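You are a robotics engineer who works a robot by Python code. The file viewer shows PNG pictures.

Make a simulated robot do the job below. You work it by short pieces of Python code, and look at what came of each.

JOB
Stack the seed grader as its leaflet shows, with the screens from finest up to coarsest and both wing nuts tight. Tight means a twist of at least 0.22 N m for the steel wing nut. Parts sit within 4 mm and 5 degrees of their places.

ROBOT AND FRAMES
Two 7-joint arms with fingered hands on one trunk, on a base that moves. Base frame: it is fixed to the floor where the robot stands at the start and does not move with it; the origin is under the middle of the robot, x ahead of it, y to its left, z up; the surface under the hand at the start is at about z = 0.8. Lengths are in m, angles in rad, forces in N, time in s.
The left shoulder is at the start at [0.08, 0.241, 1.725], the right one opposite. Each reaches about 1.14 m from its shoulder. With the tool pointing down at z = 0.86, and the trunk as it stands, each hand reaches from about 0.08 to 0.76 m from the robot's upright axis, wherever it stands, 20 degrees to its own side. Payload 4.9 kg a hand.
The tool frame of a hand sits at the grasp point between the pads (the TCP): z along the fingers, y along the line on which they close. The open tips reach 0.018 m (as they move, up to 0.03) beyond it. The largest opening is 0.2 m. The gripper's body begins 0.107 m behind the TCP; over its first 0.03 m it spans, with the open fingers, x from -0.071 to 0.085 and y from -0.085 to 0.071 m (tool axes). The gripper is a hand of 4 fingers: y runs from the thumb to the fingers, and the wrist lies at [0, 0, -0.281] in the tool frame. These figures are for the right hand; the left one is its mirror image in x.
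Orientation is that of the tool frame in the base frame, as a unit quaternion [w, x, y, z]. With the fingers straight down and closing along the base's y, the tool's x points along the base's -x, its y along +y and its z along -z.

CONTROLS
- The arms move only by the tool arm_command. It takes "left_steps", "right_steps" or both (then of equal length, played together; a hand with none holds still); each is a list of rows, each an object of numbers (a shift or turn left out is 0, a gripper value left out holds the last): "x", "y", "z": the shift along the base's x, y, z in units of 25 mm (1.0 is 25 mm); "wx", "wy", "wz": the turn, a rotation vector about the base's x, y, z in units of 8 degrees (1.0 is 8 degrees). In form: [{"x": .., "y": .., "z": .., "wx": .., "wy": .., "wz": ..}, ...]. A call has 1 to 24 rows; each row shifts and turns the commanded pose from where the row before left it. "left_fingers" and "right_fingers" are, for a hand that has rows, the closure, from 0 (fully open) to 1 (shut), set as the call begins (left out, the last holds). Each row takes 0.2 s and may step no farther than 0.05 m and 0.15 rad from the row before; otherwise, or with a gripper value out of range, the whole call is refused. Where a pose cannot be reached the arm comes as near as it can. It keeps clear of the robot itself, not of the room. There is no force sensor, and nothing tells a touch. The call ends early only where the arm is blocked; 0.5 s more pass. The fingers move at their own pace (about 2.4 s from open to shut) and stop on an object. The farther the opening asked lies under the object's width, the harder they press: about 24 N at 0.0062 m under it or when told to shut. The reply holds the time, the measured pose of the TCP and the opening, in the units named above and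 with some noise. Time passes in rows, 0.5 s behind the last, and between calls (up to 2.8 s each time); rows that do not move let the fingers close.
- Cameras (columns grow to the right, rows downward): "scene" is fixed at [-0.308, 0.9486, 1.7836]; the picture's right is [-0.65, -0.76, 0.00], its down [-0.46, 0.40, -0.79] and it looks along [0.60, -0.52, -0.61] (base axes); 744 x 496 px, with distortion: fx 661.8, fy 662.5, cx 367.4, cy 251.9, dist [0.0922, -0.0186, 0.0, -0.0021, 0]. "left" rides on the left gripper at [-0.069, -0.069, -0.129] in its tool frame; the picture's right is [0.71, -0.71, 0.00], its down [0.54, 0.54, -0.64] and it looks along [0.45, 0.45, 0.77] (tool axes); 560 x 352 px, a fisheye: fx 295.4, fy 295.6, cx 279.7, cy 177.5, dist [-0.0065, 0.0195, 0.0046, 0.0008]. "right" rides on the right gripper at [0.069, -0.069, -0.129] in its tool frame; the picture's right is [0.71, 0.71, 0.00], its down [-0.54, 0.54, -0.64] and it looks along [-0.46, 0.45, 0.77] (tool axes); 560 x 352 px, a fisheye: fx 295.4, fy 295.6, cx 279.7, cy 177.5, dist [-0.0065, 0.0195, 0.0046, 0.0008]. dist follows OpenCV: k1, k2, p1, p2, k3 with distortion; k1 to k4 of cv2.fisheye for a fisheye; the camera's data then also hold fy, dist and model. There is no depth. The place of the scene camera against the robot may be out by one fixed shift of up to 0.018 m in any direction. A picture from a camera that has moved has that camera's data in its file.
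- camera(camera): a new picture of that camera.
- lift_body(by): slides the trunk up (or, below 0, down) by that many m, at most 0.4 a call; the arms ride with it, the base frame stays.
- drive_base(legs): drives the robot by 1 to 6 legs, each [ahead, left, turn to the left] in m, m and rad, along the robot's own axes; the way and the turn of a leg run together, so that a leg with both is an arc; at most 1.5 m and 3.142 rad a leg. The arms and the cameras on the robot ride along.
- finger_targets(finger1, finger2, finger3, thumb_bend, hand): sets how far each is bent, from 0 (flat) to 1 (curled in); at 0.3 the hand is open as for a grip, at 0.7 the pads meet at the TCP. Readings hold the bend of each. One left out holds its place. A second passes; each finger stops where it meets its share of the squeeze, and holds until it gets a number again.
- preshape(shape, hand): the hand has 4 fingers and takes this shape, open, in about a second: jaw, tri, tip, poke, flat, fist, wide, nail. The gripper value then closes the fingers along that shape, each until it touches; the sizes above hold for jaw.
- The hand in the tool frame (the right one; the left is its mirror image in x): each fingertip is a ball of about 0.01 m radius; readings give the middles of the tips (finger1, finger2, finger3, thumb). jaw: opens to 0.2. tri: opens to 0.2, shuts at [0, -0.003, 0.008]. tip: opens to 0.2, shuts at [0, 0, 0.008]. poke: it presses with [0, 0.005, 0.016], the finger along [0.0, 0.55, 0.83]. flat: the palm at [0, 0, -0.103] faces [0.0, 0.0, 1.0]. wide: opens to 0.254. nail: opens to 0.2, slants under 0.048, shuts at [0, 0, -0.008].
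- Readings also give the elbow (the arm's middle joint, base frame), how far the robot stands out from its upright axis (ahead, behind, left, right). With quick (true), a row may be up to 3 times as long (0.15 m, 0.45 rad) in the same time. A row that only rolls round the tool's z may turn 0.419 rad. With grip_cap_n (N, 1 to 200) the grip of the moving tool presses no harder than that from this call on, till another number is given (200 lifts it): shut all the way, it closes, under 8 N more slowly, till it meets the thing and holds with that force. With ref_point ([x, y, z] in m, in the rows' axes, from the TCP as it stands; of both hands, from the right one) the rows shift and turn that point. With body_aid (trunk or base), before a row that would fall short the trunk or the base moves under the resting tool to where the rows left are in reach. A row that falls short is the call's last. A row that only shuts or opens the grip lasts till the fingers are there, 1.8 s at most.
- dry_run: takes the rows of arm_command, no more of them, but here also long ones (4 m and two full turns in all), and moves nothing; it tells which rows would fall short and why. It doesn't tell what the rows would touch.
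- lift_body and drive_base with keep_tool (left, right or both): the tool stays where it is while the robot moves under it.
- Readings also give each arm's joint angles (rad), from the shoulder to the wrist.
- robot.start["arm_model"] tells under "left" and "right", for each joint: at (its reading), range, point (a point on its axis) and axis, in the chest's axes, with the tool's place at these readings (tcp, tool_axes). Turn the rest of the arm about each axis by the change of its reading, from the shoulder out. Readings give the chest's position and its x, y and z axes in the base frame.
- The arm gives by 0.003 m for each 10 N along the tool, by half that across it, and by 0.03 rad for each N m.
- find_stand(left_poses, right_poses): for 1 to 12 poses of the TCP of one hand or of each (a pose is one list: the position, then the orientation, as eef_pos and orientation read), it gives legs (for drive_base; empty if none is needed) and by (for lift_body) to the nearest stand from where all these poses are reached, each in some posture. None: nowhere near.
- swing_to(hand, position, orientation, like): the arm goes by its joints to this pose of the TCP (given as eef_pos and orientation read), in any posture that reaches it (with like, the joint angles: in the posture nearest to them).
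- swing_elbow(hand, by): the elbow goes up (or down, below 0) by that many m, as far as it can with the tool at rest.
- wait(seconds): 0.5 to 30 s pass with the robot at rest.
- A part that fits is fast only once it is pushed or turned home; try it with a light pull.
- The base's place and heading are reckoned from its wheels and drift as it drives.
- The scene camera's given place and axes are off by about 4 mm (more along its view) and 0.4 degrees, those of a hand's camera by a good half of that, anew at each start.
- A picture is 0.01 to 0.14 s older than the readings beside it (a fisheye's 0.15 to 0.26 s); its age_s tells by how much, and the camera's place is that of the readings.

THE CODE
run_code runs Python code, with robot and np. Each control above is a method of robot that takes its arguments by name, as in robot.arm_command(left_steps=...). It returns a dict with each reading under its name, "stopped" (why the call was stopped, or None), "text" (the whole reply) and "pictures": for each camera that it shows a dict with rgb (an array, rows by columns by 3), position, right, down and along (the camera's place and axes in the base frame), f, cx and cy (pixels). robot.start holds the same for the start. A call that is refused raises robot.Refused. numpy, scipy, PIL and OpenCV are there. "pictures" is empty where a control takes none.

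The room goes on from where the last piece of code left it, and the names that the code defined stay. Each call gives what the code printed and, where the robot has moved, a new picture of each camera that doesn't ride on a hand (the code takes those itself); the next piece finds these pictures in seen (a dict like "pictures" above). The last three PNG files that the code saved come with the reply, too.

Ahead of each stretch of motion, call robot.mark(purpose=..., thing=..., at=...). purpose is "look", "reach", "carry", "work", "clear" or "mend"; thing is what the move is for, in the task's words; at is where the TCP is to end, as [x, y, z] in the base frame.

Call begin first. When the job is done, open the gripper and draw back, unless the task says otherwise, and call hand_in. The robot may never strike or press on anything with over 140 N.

Request:
begin()

```text
The code runs in /workdir/runs/start0.
t: 0.0
left_eef_pos: [0.5702, 0.3785, 1.1411]
left_orientation: [-0.001, 0.0, 1.0, 0.0]
left_width: 0.1998
left_shape: jaw
left_bend: [0.3, 0.3, 0.3, 0.3]
left_fingertips: [[-0.1095, -0.0001, 0.0077], [-0.0001, 0.1104, 0.0078], [0.1092, 0.0003, 0.0085], [-0.0005, -0.1095, 0.008]]
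left_joint angles: [0.215, 0.161, 0.07, 1.838, -0.012, -1.995, 1.281]
left_elbow: [0.1886, 0.2685, 1.286]
right_eef_pos: [0.5172, -0.5009, 1.0571]
right_orientation: [-0.001, 0.0, 1.0, 0.0]
right_width: 0.1998
right_shape: jaw
right_bend: [0.3, 0.3, 0.3, 0.3]
right_fingertips: [[0.1093, -0.0003, 0.008], [0.0003, 0.1093, 0.0074], [-0.1085, 0.0006, 0.0082], [0.0, -0.1105, 0.0076]]
right_joint angles: [0.627, 0.119, -0.094, 1.682, 0.012, -1.799, -2.1]
right_elbow: [0.1576, -0.2936, 1.2867]
trunk travel left (down, up): [-0.743, 0.097]
robot x, y, heading: [0.0044, 0.0007, 0.002]
stands out: [0.691, 0.3, 0.5, 0.622]
chest position: [0.0052, 0.0002, 1.7255]
chest axes: [[1.0, 0.0, -0.0031], [0.0, 1.0, 0.0003], [0.0031, -0.0003, 1.0]]
at 0 s; pictures: scene
```

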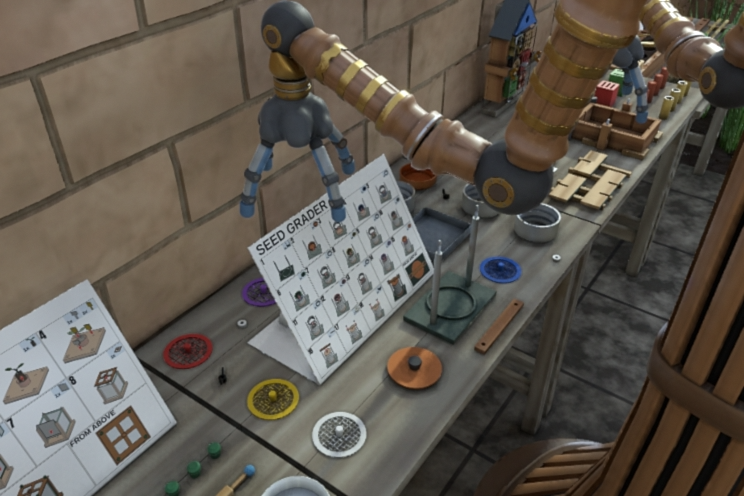

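```python
import numpy as np, cv2
from PIL import Image
print(robot.start.keys())
print(robot.start['arm_model'])
P={}
for c in ['scene','left','right']:
    r=robot.camera(camera=c)
    print(r['text'])
    p=r['pictures'][c]; P[c]=p
    print({k:v for k,v in p.items() if k!='rgb'})
    im=Image.fromarray(p['rgb']); im=im.resize((im.width*2,im.height*2),Image.LANCZOS); im.save(f'{c}.png')
```

```text
dict_keys(['stopped', 'text', 't', 'left_eef_pos', 'left_orientation', 'left_width', 'left_shape', 'left_bend', 'left_fingertips', 'left_joint angles', 'left_elbow', 'right_eef_pos', 'right_orientation', 'right_width', 'right_shape', 'right_bend', 'right_fingertips', 'right_joint angles', 'right_elbow', 'trunk travel left (down, up)', 'robot x, y, heading', 'stands out', 'chest position', 'chest axes', 'pictures', 'arm_model'])
{'left': {'at': [0.2152, 0.16074, 0.06964, 1.83696, -0.01152, -1.99526, 1.28177], 'range': [[-1.8675, 1.8675], [-1.15192, 2.16421], [-2.56563, 2.56563], [0.03491, 2.56563], [-2.86234, 2.86234], [-2.00713, 2.00713], [-3.00197, 3.00197]], 'point': [[0.0742, 0.2416, 0.1106], [0.0746, 0.2415, 0.0003], [0.096, 0.2461, -0.1321], [0.1851, 0.2682, -0.4342], [0.3169, 0.3069, -0.4168], [0.5615, 0.3798, -0.2999], [0.5618, 0.3797, -0.3699]], 'axis': [[-0.0031, 0.0003, 1.0], [0.2136, -0.9769, 0.001], [-0.1595, -0.0339, 0.9866], [0.2802, -0.9599, 0.0124], [-0.8713, -0.2597, -0.4164], [0.2848, -0.9586, 0.0019], [-0.0054, 0.0004, 1.0]], 'slides': [False, False, False, False, False, False, False], 'tcp': [0.563, 0.3797, -0.5806], 'tool_axes': [[-1.0, 0.0002, -0.0054], [0.0002, 1.0, -0.0004], [0.0054, -0.0004, -1.0]]}, 'right': {'at': [0.62605, 0.11868, -0.09477, 1.68285, 0.01257, -1.79926, -2.09981], 'range': [[-1.8675, 1.8675], [-1.15192, 2.16421], [-2.56563, 2.56563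], [0.03491, 2.56563], [-2.86234, 2.86234], [-2.00713, 2.00713], [-3.00197, 3.00197]], 'point': [[0.0742, -0.2403, 0.1108], [0.0746, -0.2404, 0.0005], [0.0879, -0.2497, -0.1327], [0.1543, -0.2923, -0.4384], [0.2733, -0.3624, -0.4482], [0.509, -0.5004, -0.3834], [0.5093, -0.5004, -0.4534]], 'axis': [[0.0031, -0.0003, -1.0], [-0.5859, -0.8104, -0.0016], [0.0991, -0.0697, -0.9926], [-0.5072, -0.8618, 0.0099], [0.8397, -0.4915, 0.231], [-0.5047, -0.8633, -0.0024], [0.0053, -0.0003, -1.0]], 'slides': [False, False, False, False, False, False, False], 'tcp': [0.5105, -0.5005, -0.6641], 'tool_axes': [[-1.0, 0.0001, -0.0053], [0.0001, 1.0, -0.0003], [0.0053, -0.0003, -1.0]]}}
taken
{'position': array([-0.308 ,  0.9486,  1.7836]), 'right': array([-0.6526, -0.7577,  0.    ]), 'down': array([-0.4649,  0.4003, -0.7897]), 'along': array([ 0.5984, -0.5153, -0.6135]), 'f': 661.8, 'cx': 367.4, 'cy': 251.9, 'fy': 662.5, 'dist': array([ 0.0922, -0.0186,  0.    , -0.0021,  0.    ]), 'model': 'radial', 'age_s': 0.016}
taken
{'position': array([0.6398, 0.3103, 1.2713]), 'right': array([-7.069e-01, -7.073e-01, -6.000e-04]), 'down': array([-0.5414,  0.5406,  0.6439]), 'along': array([-0.4552,  0.4554, -0.7651]), 'f': 295.4, 'cx': 279.7, 'cy': 177.5, 'fy': 295.6, 'dist': array([-0.0065,  0.0195,  0.0046,  0.0008]), 'model': 'fisheye', 'age_s': 0.214}
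taken
{'position': array([ 0.4493, -0.571 ,  1.1866]), 'right': array([-7.078e-01,  7.064e-01,  2.000e-04]), 'down': array([0.541 , 0.542 , 0.6431]), 'along': array([ 0.4542,  0.4553, -0.7658]), 'f': 295.4, 'cx': 279.7, 'cy': 177.5, 'fy': 295.6, 'dist': array([-0.0065,  0.0195,  0.0046,  0.0008]), 'model': 'fisheye', 'age_s': 0.227}
at 0 s; pictures: scene.png, left.png, right.png
```

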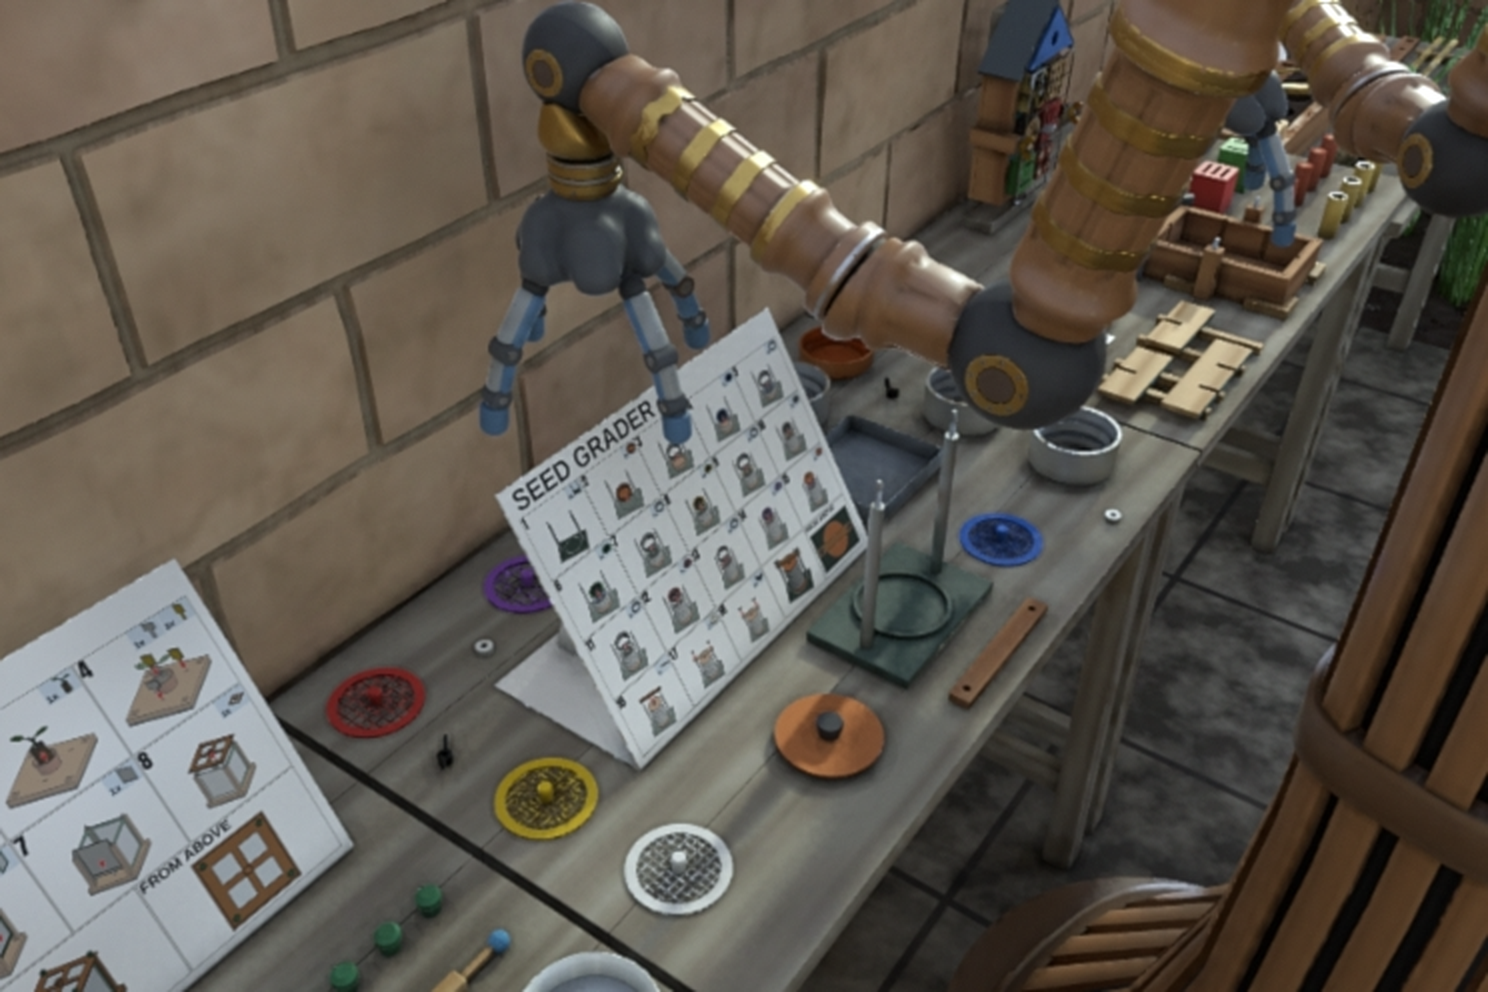

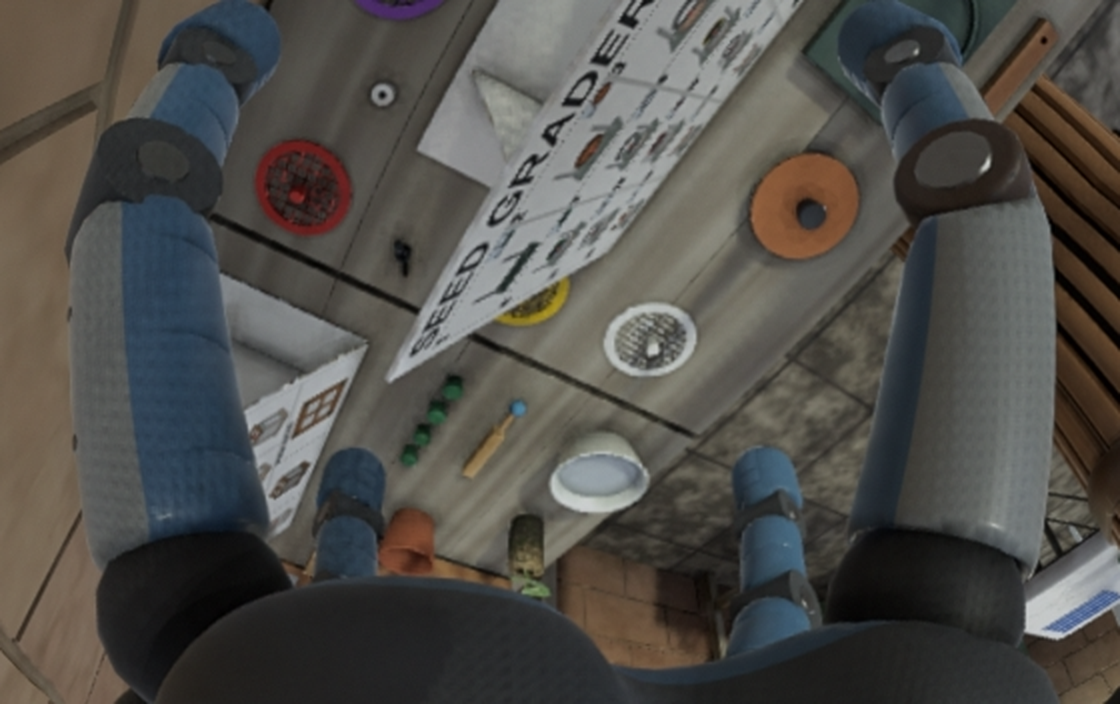

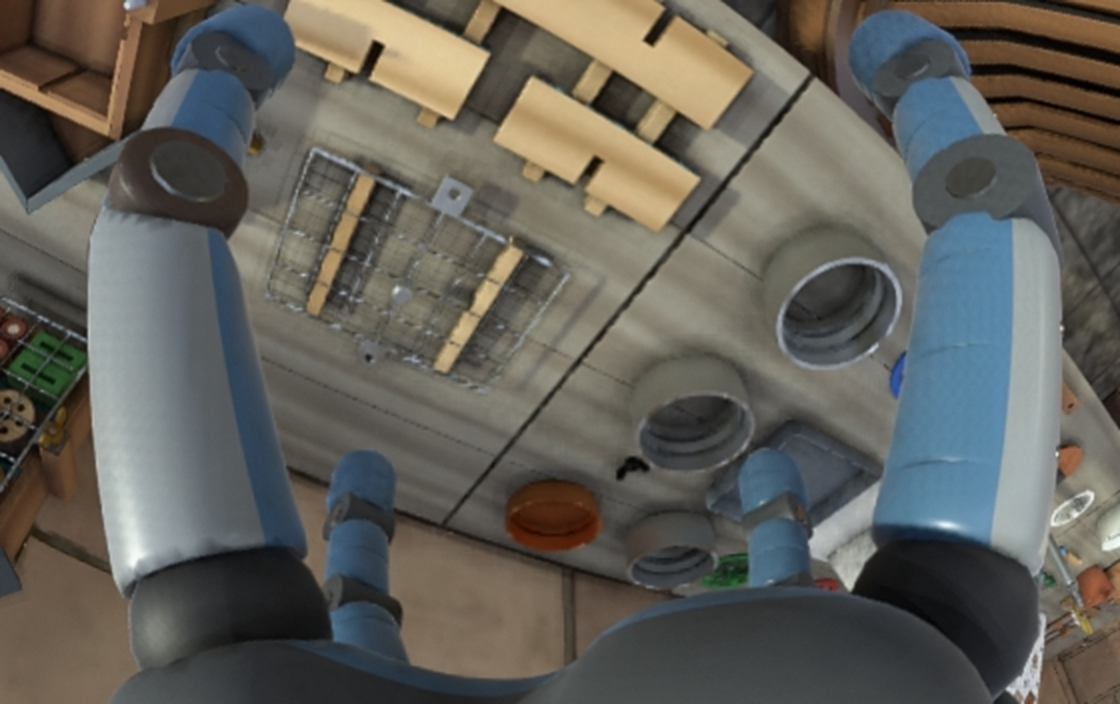

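```python
from scipy.spatial.transform import Rotation as Rot
def Kof(p): return np.array([[p['f'],0,p['cx']],[0,p['fy'],p['cy']],[0,0,1.]])
def Rof(p):
    R=np.array([p['right'],p['down'],p['along']],float)
    u,s,vt=np.linalg.svd(R); return u@vt
def proj(p,X):
    X=np.atleast_2d(np.array(X,float)); Xc=(X-p['position'])@Rof(p).T
    if p['model']=='fisheye':
        r=np.hypot(Xc[:,0],Xc[:,1]); th=np.arctan2(r,Xc[:,2]); k=p['dist']
        td=th*(1+k[0]*th**2+k[1]*th**4+k[2]*th**6+k[3]*th**8); s=td/np.maximum(r,1e-12)
        return np.stack([p['f']*Xc[:,0]*s+p['cx'],p['fy']*Xc[:,1]*s+p['cy']],1)
    uv,_=cv2.projectPoints(Xc.reshape(-1,1,3),np.zeros(3),np.zeros(3),Kof(p),np.array(p['dist'],float))
    return uv.reshape(-1,2)
def ray(p,uv):
    uv=np.atleast_2d(np.array(uv,float))
    if p['model']=='fisheye':
        x=(uv[:,0]-p['cx'])/p['f']; y=(uv[:,1]-p['cy'])/p['fy']; td=np.hypot(x,y); th=td.copy(); k=p['dist']
        for _ in range(20):
            f=th*(1+k[0]*th**2+k[1]*th**4+k[2]*th**6+k[3]*th**8)-td
            df=1+3*k[0]*th**2+5*k[1]*th**4+7*k[2]*th**6+9*k[3]*th**8; th-=f/df
        s=np.sin(th)/np.maximum(td,1e-12); d=np.stack([x*s,y*s,np.cos(th)],1)
    else:
        n=cv2.undistortPoints(uv.reshape(-1,1,2),Kof(p),np.array(p['dist'],float)).reshape(-1,2)
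        d=np.c_[n,np.ones(len(n))]; d/=np.linalg.norm(d,axis=1)[:,None]
    return d@Rof(p)
def onz(p,uv,z):
    d=ray(p,uv); t=(z-p['position'][2])/d[:,2]; return (p['position']+d*t[:,None]).squeeze()
def tri(obs):
    A=np.zeros((3,3));b=np.zeros(3)
    for p,uv in obs:
        d=ray(p,uv)[0]; M=np.eye(3)-np.outer(d,d); A+=M; b+=M@p['position']
    X=np.linalg.solve(A,b); return X,[np.round(proj(p,X)[0]-uv,1) for p,uv in obs]
def avg(c,n=8):
    acc=0; ps=[]
    for i in range(n):
        p=robot.camera(camera=c)['pictures'][c]; acc=acc+p['rgb'].astype(float); ps.append(p)
    q=dict(p); q['rgb']=(acc/n).clip(0,255).astype(np.uint8); q['f32']=(acc/n).astype(np.float32)
    for k in ['position','right','down','along']: q[k]=np.mean([x[k] for x in ps],0)
    return q
def crop(p,x0,y0,x1,y1,s,name,gain=1.0):
    im=cv2.resize(p['rgb'][y0:y1,x0:x1],None,fx=s,fy=s,interpolation=cv2.INTER_CUBIC)
    im=(im*gain).clip(0,255).astype(np.uint8)
    Image.fromarray(im).save(name)
def plane_view(p,o,ex,ey,w,h,res):
    W=int(w/res);H=int(h/res)
    u,v=np.meshgrid(np.arange(W)*res,np.arange(H)*res)
    X=np.array(o)+u.reshape(-1,1)*np.array(ex)+v.reshape(-1,1)*np.array(ey)
    uv=proj(p,X).astype(np.float32).reshape(H,W,2)
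    return cv2.remap(p['rgb'],uv[...,0],uv[...,1],cv2.INTER_CUBIC)
S0=avg('scene',12); L0=avg('left',8); R0=avg('right',8)
crop(S0,235,140,450,395,5,'a.png')
# leaflet corners
print(onz(S0,[(320,383),(434,272)],0.8))
src=np.float32([(249,248),(383,154),(434,272),(320,383)])
H=cv2.getPerspectiveTransform(src,np.float32([(0,0),(1400,0),(1400,1000),(0,1000)]))
Image.fromarray(cv2.warpPerspective(S0['rgb'],H,(1400,1000),flags=cv2.INTER_CUBIC)).save('b.png')
for n,uv in dict(red=(188,351),yellow=(273,398),white=(339,434),lid=(415,367),blue=(500,269),purple=(260,292),w1=(242,323),w2=(556,257),nut1=(222,379),nut2=(445,197),ring1=(537,228),ring2=(482,205),pan=(417,180),base=(451,304),bar=(499,326)).items():
    print(n,onz(S0,uv,0.8).round(3))
```

```text
[[0.39956374 0.45944547 0.8       ]
 [0.49228102 0.05453051 0.8       ]]
red [0.641 0.608 0.8  ]
yellow [0.429 0.548 0.8  ]
white [0.284 0.505 0.8  ]
lid [0.309 0.293 0.8  ]
blue [ 0.4  -0.07  0.8 ]
purple [0.697 0.4   0.8  ]
w1 [0.639 0.484 0.8  ]
w2 [ 0.343 -0.206  0.8  ]
nut1 [0.532 0.595 0.8  ]
nut2 [ 0.698 -0.195  0.8  ]
ring1 [ 0.446 -0.267  0.8  ]
ring2 [ 0.606 -0.241  0.8  ]
pan [ 0.81  -0.198  0.8  ]
base [0.39  0.105 0.8  ]
bar [0.277 0.078 0.8  ]
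at 0 s; pictures: a.png, b.png
```

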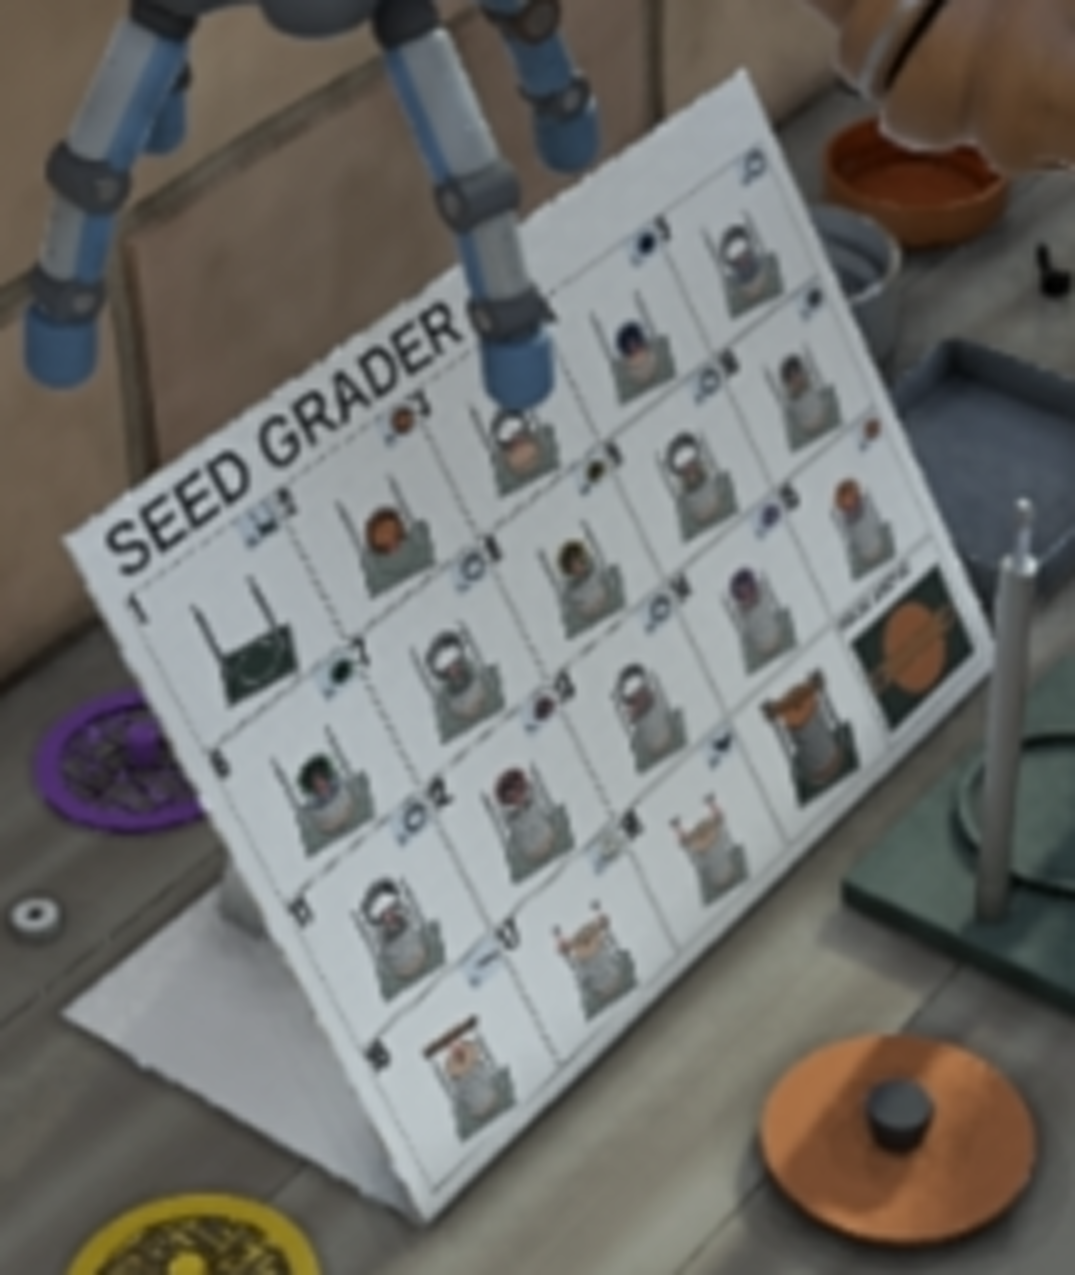

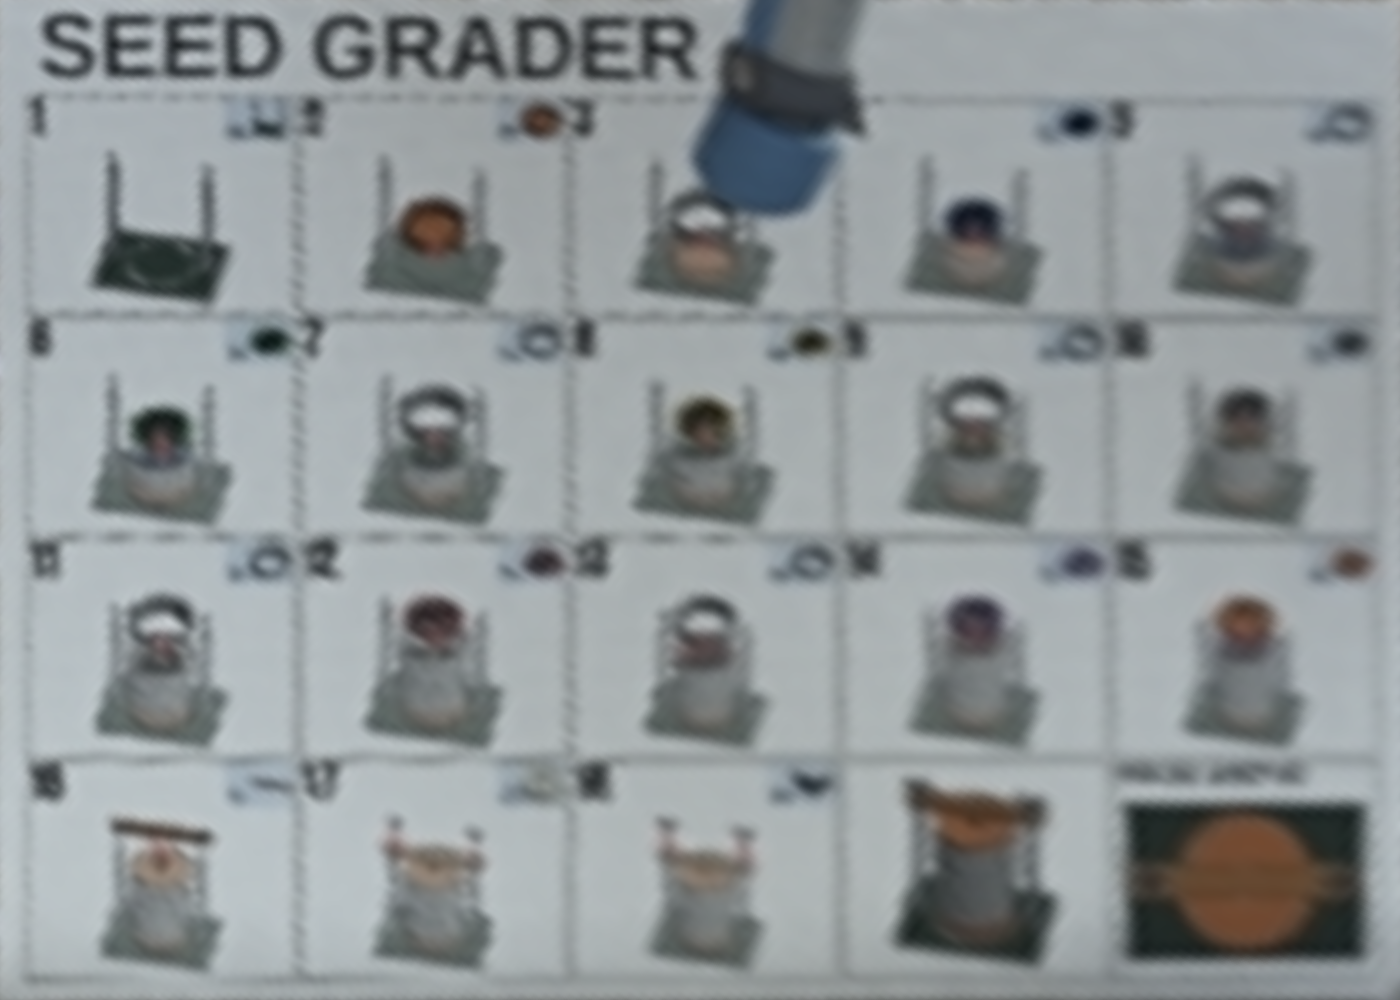

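```python
crop(S0,385,145,600,365,6,'a.png',1.3)
crop(R0,230,90,480,310,5,'b.png',1.3)
# top view from scene
im=plane_view(S0,[0.95,0.75,0.8],[0,-1,0],[-1,0,0],1.2,0.8,0.0008)
Image.fromarray((im*1.3).clip(0,255).astype(np.uint8)).save('c.png')
```

```text
at 0 s; pictures: a.png, b.png, c.png
```

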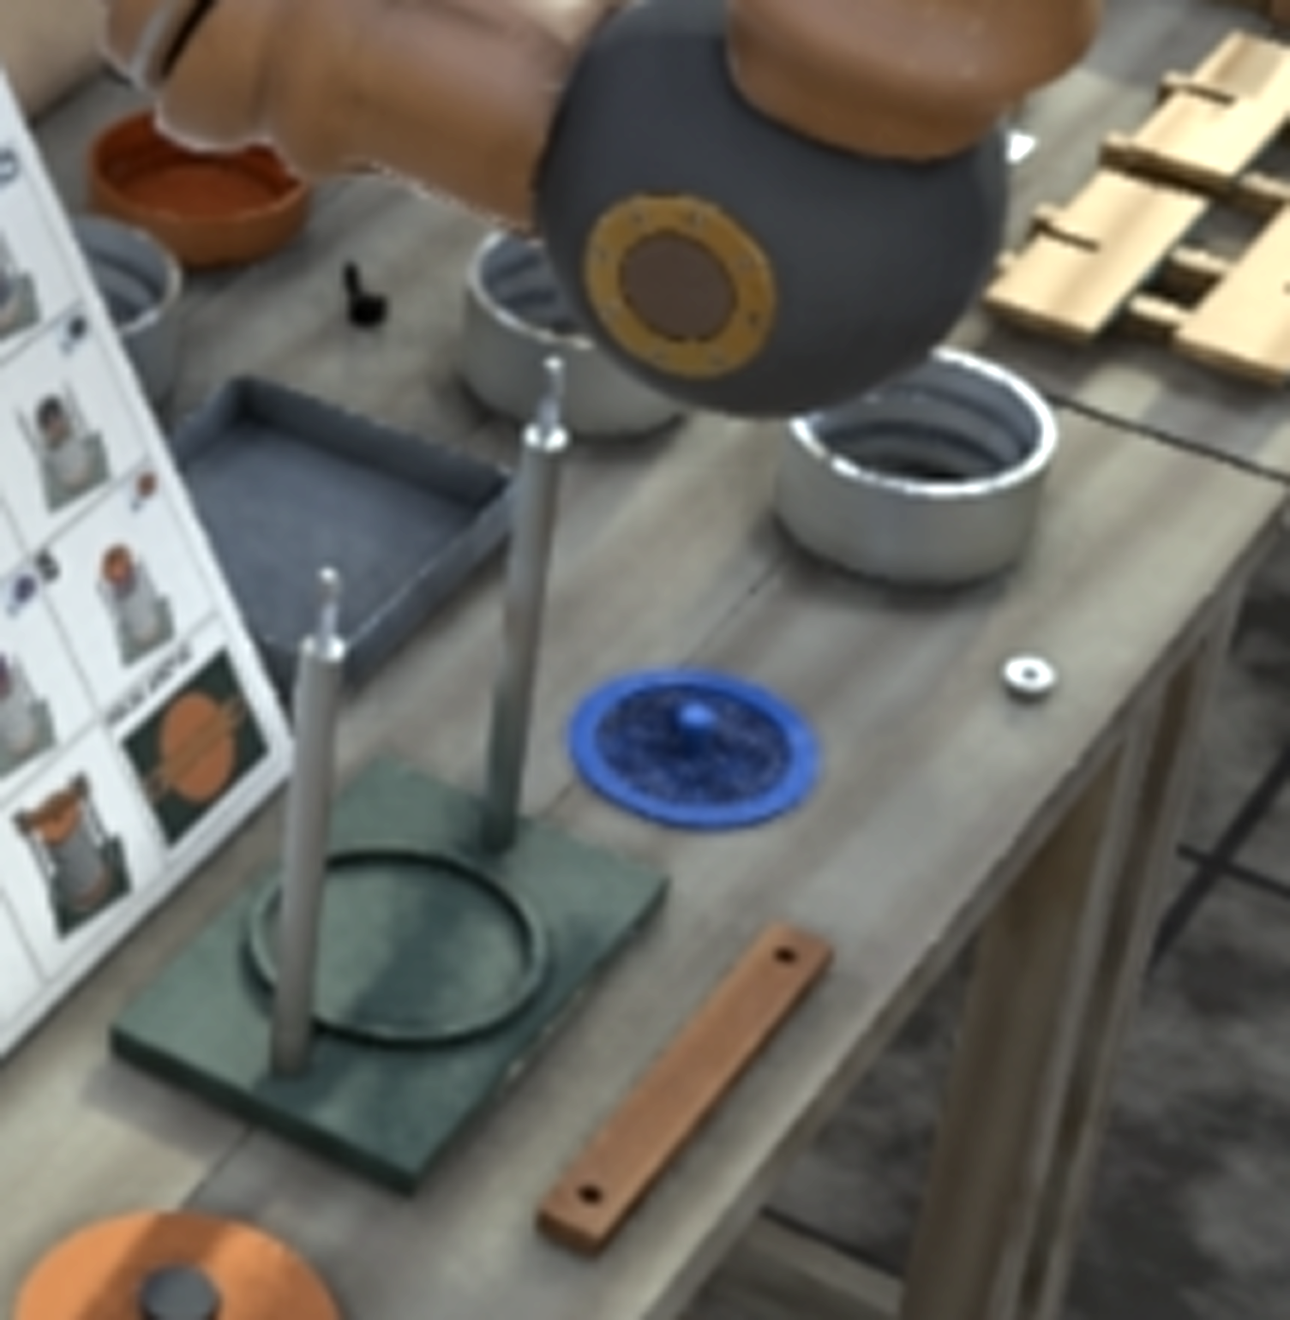

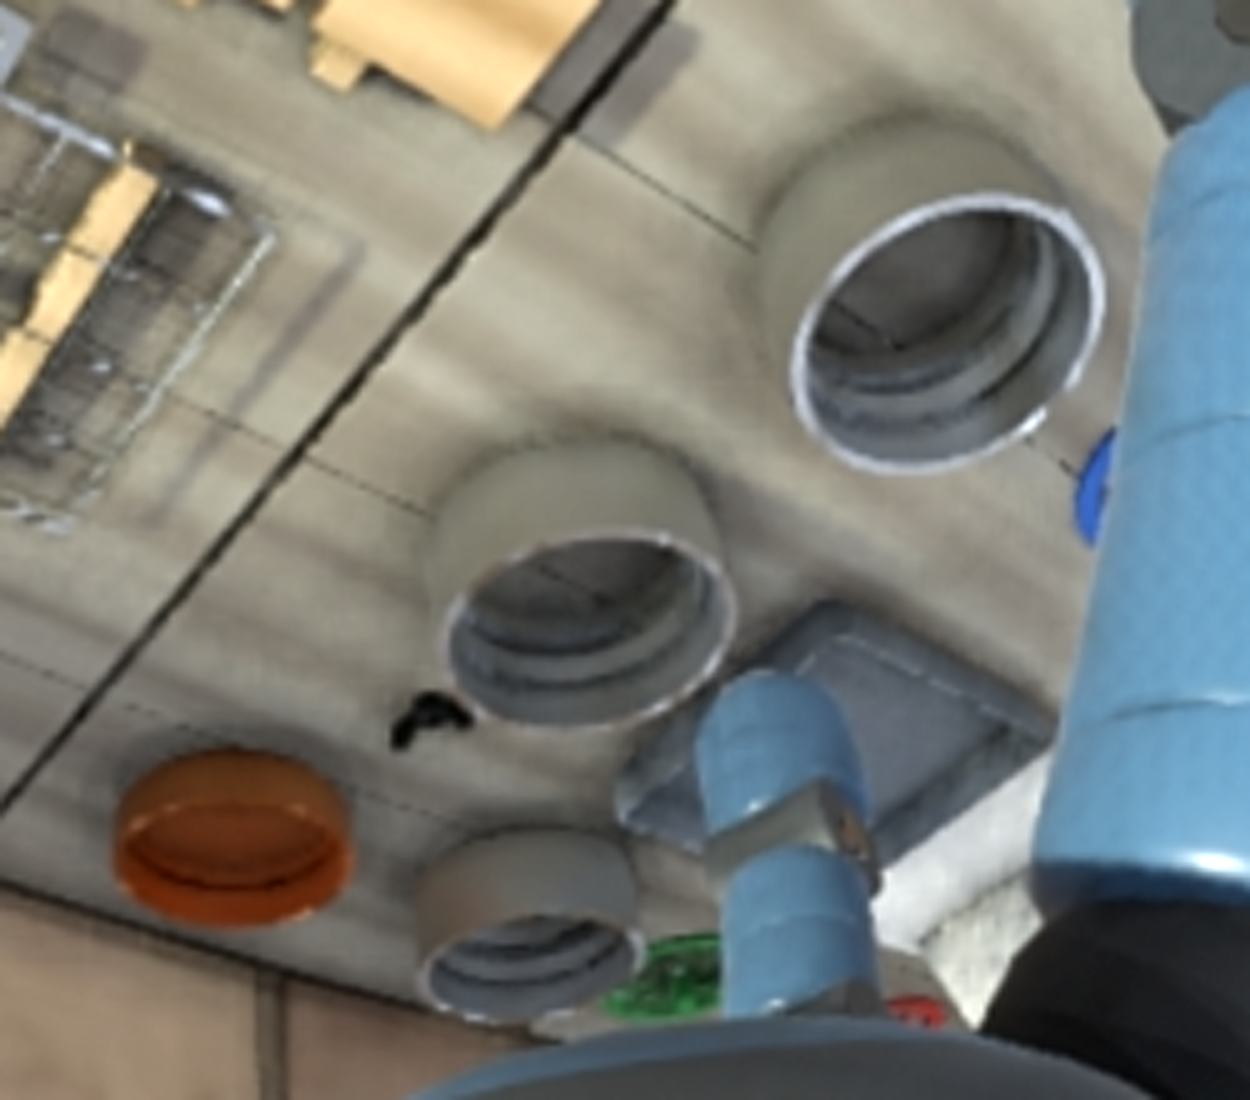

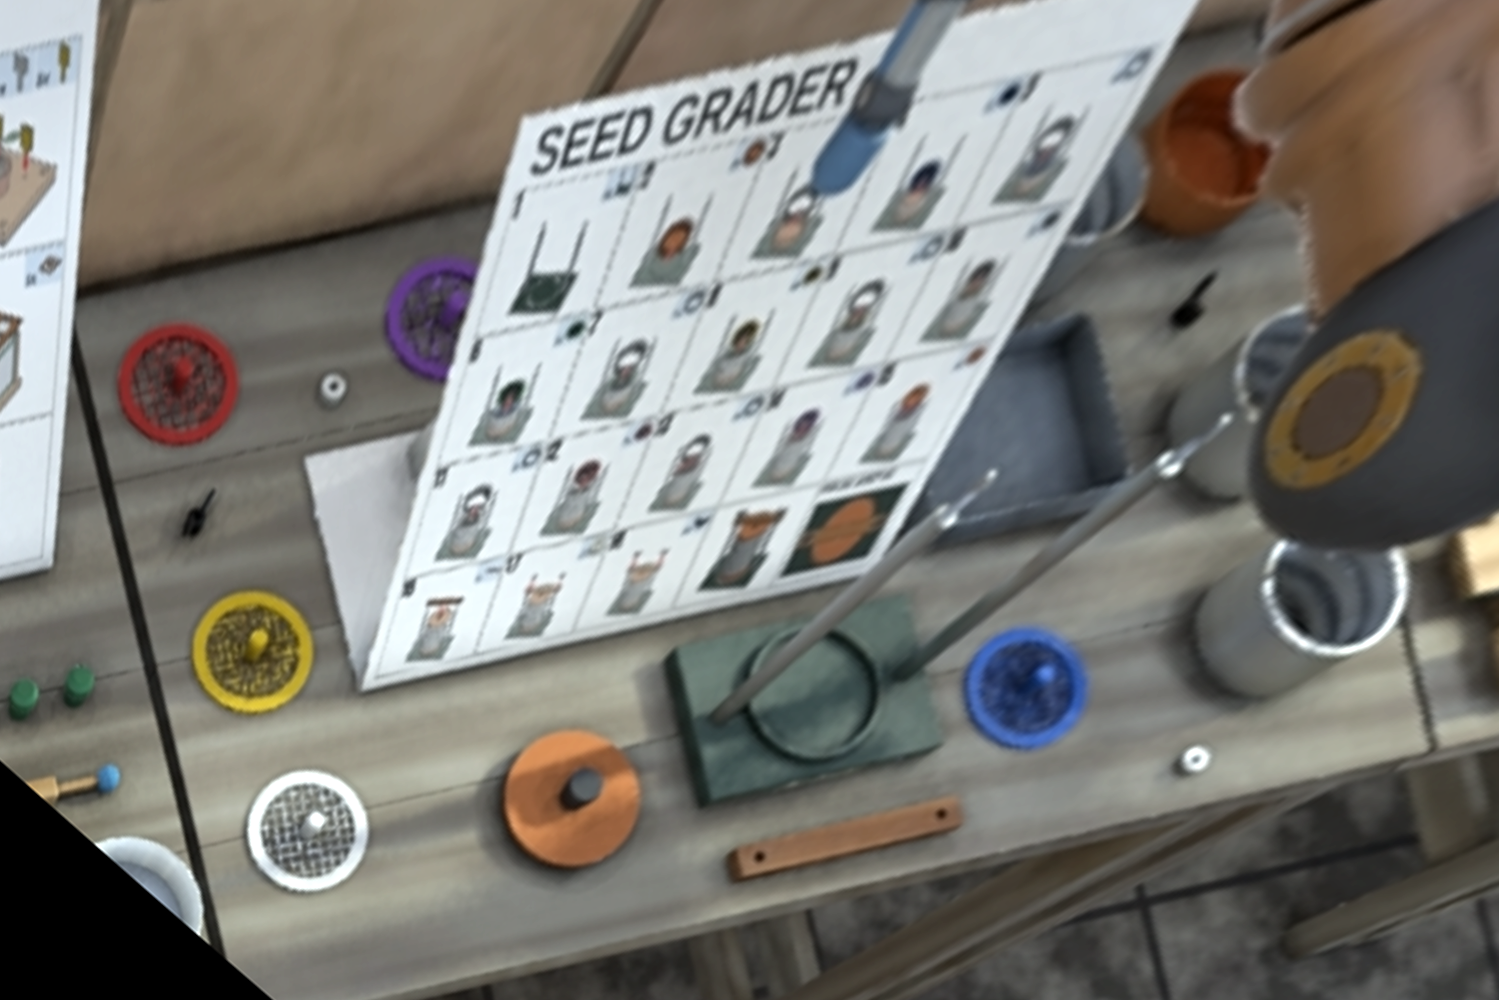

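```python
def cropg(p,x0,y0,x1,y1,s,name,gain=1.2,step=20,marks=None):
    im=cv2.resize(p['rgb'][y0:y1,x0:x1],None,fx=s,fy=s,interpolation=cv2.INTER_CUBIC)
    im=(im*gain).clip(0,255).astype(np.uint8).copy()
    if step:
        for x in range((x0//step+1)*step,x1,step):
            X=int(round((x-x0+0.5)*s-0.5)); cv2.line(im,(X,0),(X,10),(255,255,0),1); cv2.putText(im,str(x),(X-14,24),0,0.45,(255,255,0),1)
        for y in range((y0//step+1)*step,y1,step):
            Y=int(round((y-y0+0.5)*s-0.5)); cv2.line(im,(0,Y),(10,Y),(255,255,0),1); cv2.putText(im,str(y),(12,Y+4),0,0.45,(255,255,0),1)
    if marks is not None:
        for m in marks:
            col=(255,0,255)
            if isinstance(m,tuple) and len(m)==2 and isinstance(m[1],tuple): m,col=m
            for u,v in np.atleast_2d(m):
                if np.isfinite(u) and abs(u)<1e4 and abs(v)<1e4:
                    cv2.circle(im,(int(round((u-x0+0.5)*s-0.5)),int(round((v-y0+0.5)*s-0.5))),1,col,-1)
    Image.fromarray(im).save(name)
def Rq(q): return Rot.from_quat([q[1],q[2],q[3],q[0]]).as_matrix()
st=robot.start
def tips(r,h): return np.array(r[h+'_eef_pos'])+np.array(r[h+'_fingertips'])@Rq(r[h+'_orientation']).T
def circ(c,r,n=60): 
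    a=np.linspace(0,2*np.pi,n,endpoint=False); return np.array(c)+r*np.c_[np.cos(a),np.sin(a),0*a]
def ballc(p,c,r,n=24):
    d=np.array(c)-p['position']; d/=np.linalg.norm(d); a=np.cross(d,[0.1,0.2,1]); a/=np.linalg.norm(a); b=np.cross(d,a)
    t=np.linspace(0,2*np.pi,n,endpoint=False); return proj(p,np.array(c)+r*(np.outer(np.cos(t),a)+np.outer(np.sin(t),b)))
m=[ballc(S0,t,0.01) for t in tips(st,'left')]
cropg(S0,220,0,380,240,5,'a.png',marks=m+[proj(S0,[0.5702,0.3785,1.1411+0.281])])
cropg(S0,150,240,450,470,5,'b.png')
cropg(L0,100,0,400,270,4,'c.png',marks=[ballc(L0,t,0.01) for t in tips(st,'left')])
```

```text
at 0 s; pictures: a.png, b.png, c.png
```

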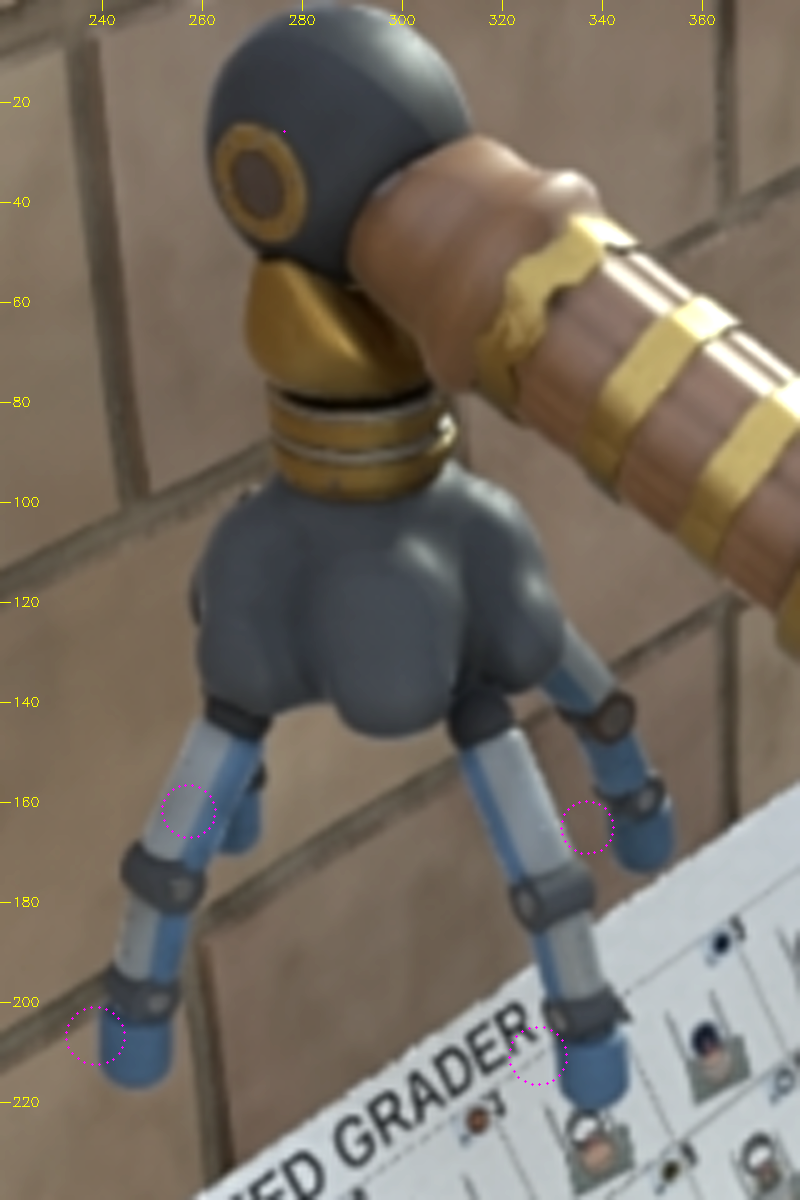

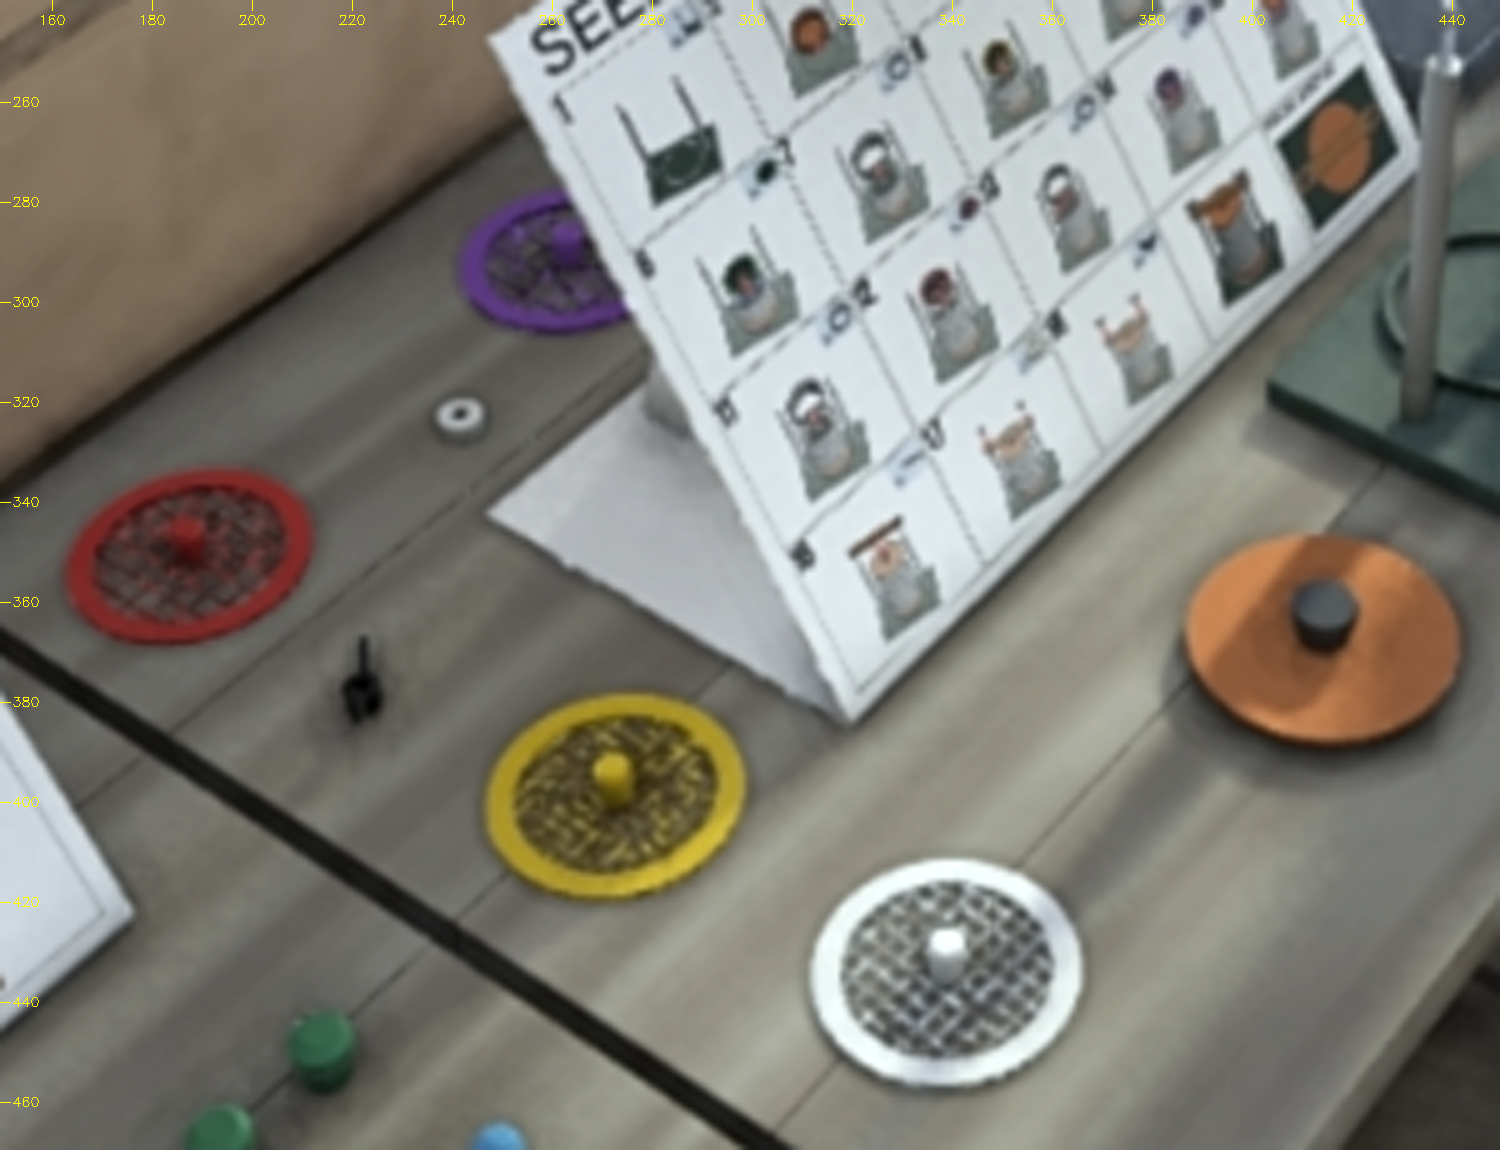

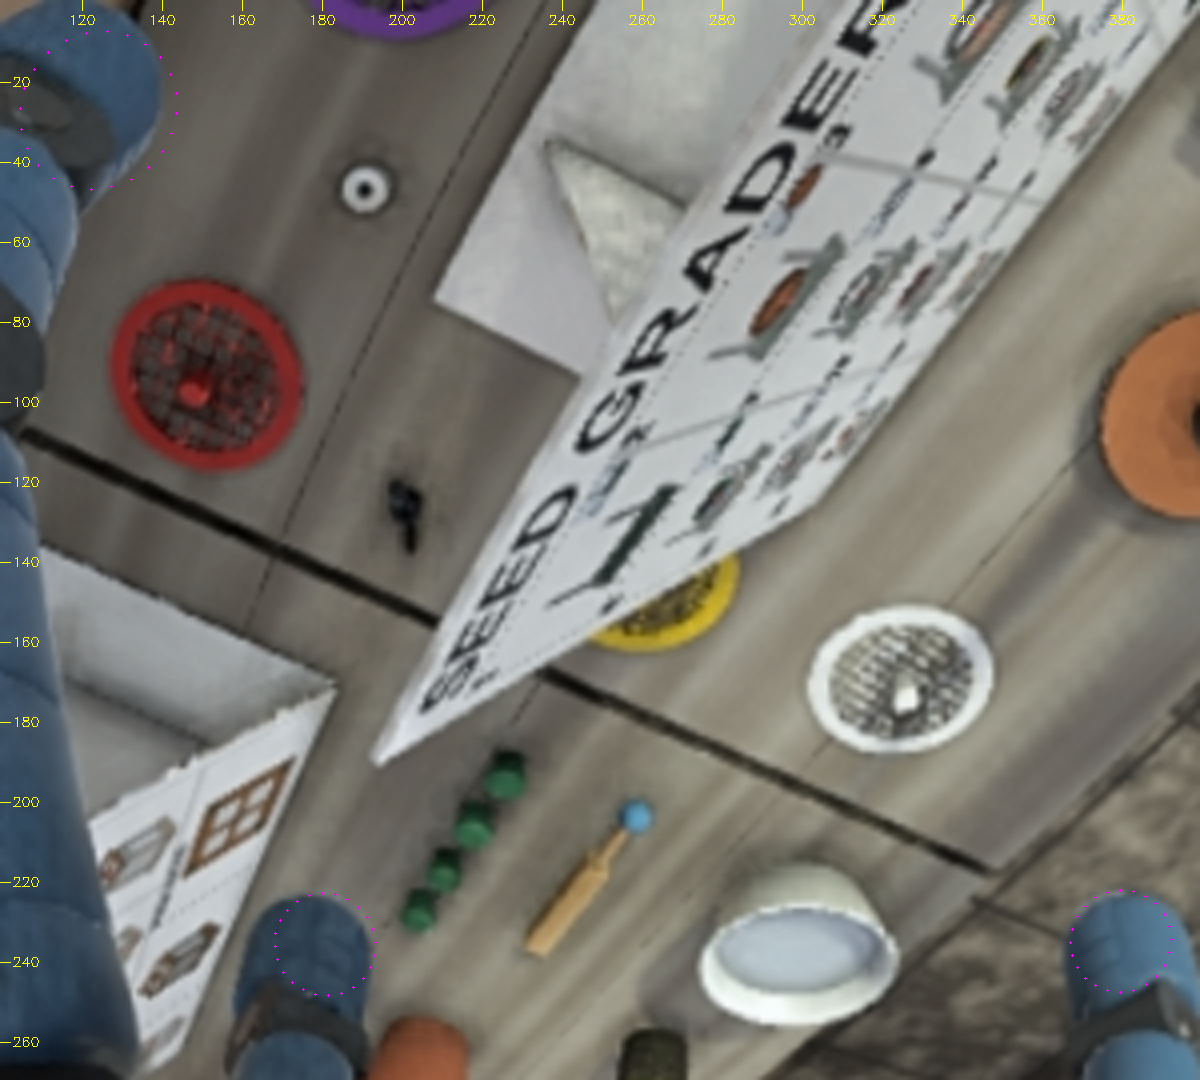

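```python
from scipy.optimize import least_squares
def adj(p,dp,dr):
    q=dict(p); R=Rof(p)@Rot.from_rotvec(dr).as_matrix().T
    q['position']=p['position']+dp; q['right'],q['down'],q['along']=R; return q
FL={'w1':((241.6,322.2),(190.9,47.1)),'red':((187.2,345.2),(148.6,97.9)),'white':((338.8,427.6),(326.1,174.4)),'stand':((246.8,342.4),(207.9,74.4)),
'TL':((247.6,246.8),(193.6,190.4)),'peg':((214,447.6),(226.1,194.4)),'ball':((249.6,470),(258.6,203.9)),'lidk':((414.6,360.6),(405.7,106.7)),'barh':((482.9,343.6),(521.7,19.2)),'oc':((176.6,422),(183.9,170.9))}
FR={'ring1':((538.2,214.6),(419.2,156.2)),'pan':((417.9,172.1),(276.6,262)),'tray':((424.6,207.6),(352.6,249.6)),'nut2':((445.6,196.2),(316.6,232))}
T=tips(st,'left')
known=[(T[1],(246.8,211)),(T[2],(338.4,215.2)),(T[3],(348.2,168.2)),(np.array(st['left_eef_pos'])+Rq(st['left_orientation'])@[0,0,-0.281],(287.2,27))]
print(T)
def res(x,show=False):
    s=adj(S0,x[0:3],x[3:6]); l=adj(L0,x[6:9],x[9:12]); r=adj(R0,x[12:15],x[15:18]); o=[]
    for F,c in ((FL,l),(FR,r)):
        for n,(a,b) in F.items():
            X,_=tri([(s,a),(c,b)]); e=np.r_[proj(s,X)[0]-a,proj(c,X)[0]-b]; o+=list(e/0.5)
            if show: print(n,X.round(4),e.round(1))
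    for X,uv in known:
        e=proj(s,X)[0]-uv; o+=list(e/1.0)
        if show: print(e.round(1))
    o+=list(x[0:3]/0.012)+list(x[3:6]/0.005)+list(x[6:9]/0.0015)+list(x[9:12]/0.003)+list(x[12:15]/0.0015)+list(x[15:18]/0.003)
    return np.array(o)
sol=least_squares(res,np.zeros(18),x_scale=0.01); print(sol.x.round(4)); res(sol.x,True);
SC=sol.x[:6]
```

```text
[[0.67968438 0.3784     1.13318102]
 [0.5702844  0.4889     1.13329982]
 [0.46098322 0.3788     1.13281842]
 [0.570684   0.269      1.13309902]]
[ 0.0398  0.0458 -0.039  -0.0482 -0.0123 -0.0237 -0.0105  0.0033 -0.0236
  0.0362  0.0042  0.0177 -0.0006 -0.0021  0.0054  0.0074 -0.0108 -0.0023]
w1 [0.6388 0.4878 0.8432] [-1.9 -0.6  2.8 -0.4]
red [0.6435 0.6028 0.8473] [-0.6 -0.3  0.7 -0.1]
white [0.3127 0.5061 0.8312] [-2.3  0.3  2.1 -0.1]
stand [0.5916 0.5081 0.8339] [-2.2 -0.5  2.8 -0.4]
TL [0.5612 0.4956 1.0711] [ 2.4  0.9 -4.8  1. ]
peg [0.412  0.6856 0.8358] [-0.3 -0.1  0.3 -0. ]
ball [0.3431 0.6635 0.8276] [-0.6 -0.1  0.4 -0.1]
lidk [0.3365 0.3071 0.8385] [-6.1  2.3  7.4  0.2]
barh [0.3252 0.0544 0.7693] [  9.6  -9.1 -15.    1. ]
oc [0.5061 0.7032 0.8294] [-0.9 -0.3  0.8 -0.2]
ring1 [ 0.4689 -0.2718  0.8772] [-1.2 -0.8  1.2 -2.1]
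pan [ 0.8207 -0.2143  0.862 ] [ 0.5  1.2 -0.7  1.5]
tray [ 0.6971 -0.1147  0.8457] [ 0.7  1.  -0.7  1.4]
nut2 [ 0.713  -0.2111  0.8387] [ 0.1  0.2 -0.1  0.2]
[0.7 3.1]
[-0.1  3.6]
[-2.9  6.4]
[5.2 2.8]
at 0 s; pictures: none, as the robot has not moved
```

```python
FL['barh']=((515.4,303.7),(521.7,19.2))
sol=least_squares(res,np.zeros(18),x_scale=0.01); print(sol.x.round(4)); res(sol.x,True);
SC=sol.x[:6]
```

```text
[ 0.0208  0.0001 -0.0071 -0.0003 -0.0047  0.0041 -0.0006  0.0001 -0.0011
 -0.0009  0.0008  0.0005  0.0002  0.0001  0.0001  0.0011  0.0002 -0.0013]
w1 [0.6578 0.4922 0.8088] [-0.  -0.   0.1 -0. ]
red [0.6627 0.6127 0.8182] [-0. -0.  0. -0.]
white [0.3092 0.5084 0.8169] [ 0.2 -0.  -0.2  0. ]
stand [0.6057 0.5132 0.8032] [-0.1 -0.   0.1 -0. ]
TL [0.5648 0.5025 1.0656] [ 0.1  0.  -0.1  0. ]
peg [0.4167 0.6939 0.8169] [ 0.1  0.  -0.1  0. ]
ball [0.3442 0.6701 0.8105] [-0.1 -0.   0.1 -0. ]
lidk [0.3319 0.3031 0.8244] [-0.  0.  0. -0.]
barh [0.3202 0.0119 0.8095] [ 0.1 -0.1 -0.2  0. ]
oc [0.5165 0.714  0.8063] [-0.4 -0.1  0.3 -0.1]
ring1 [ 0.4704 -0.2485  0.8477] [-0. -0.  0. -0.]
pan [ 0.8369 -0.1923  0.8267] [-0.1 -0.2  0.1 -0.3]
tray [ 0.7048 -0.0918  0.8165] [ 0.5  0.7 -0.4  0.9]
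nut2 [ 0.7246 -0.1883  0.8044] [-0.3 -0.4  0.3 -0.6]
[ 1.4 -0. ]
[-0.6 -0.3]
[-1.1  0.4]
[0.  0.7]
at 0 s; pictures: none, as the robot has not moved
```

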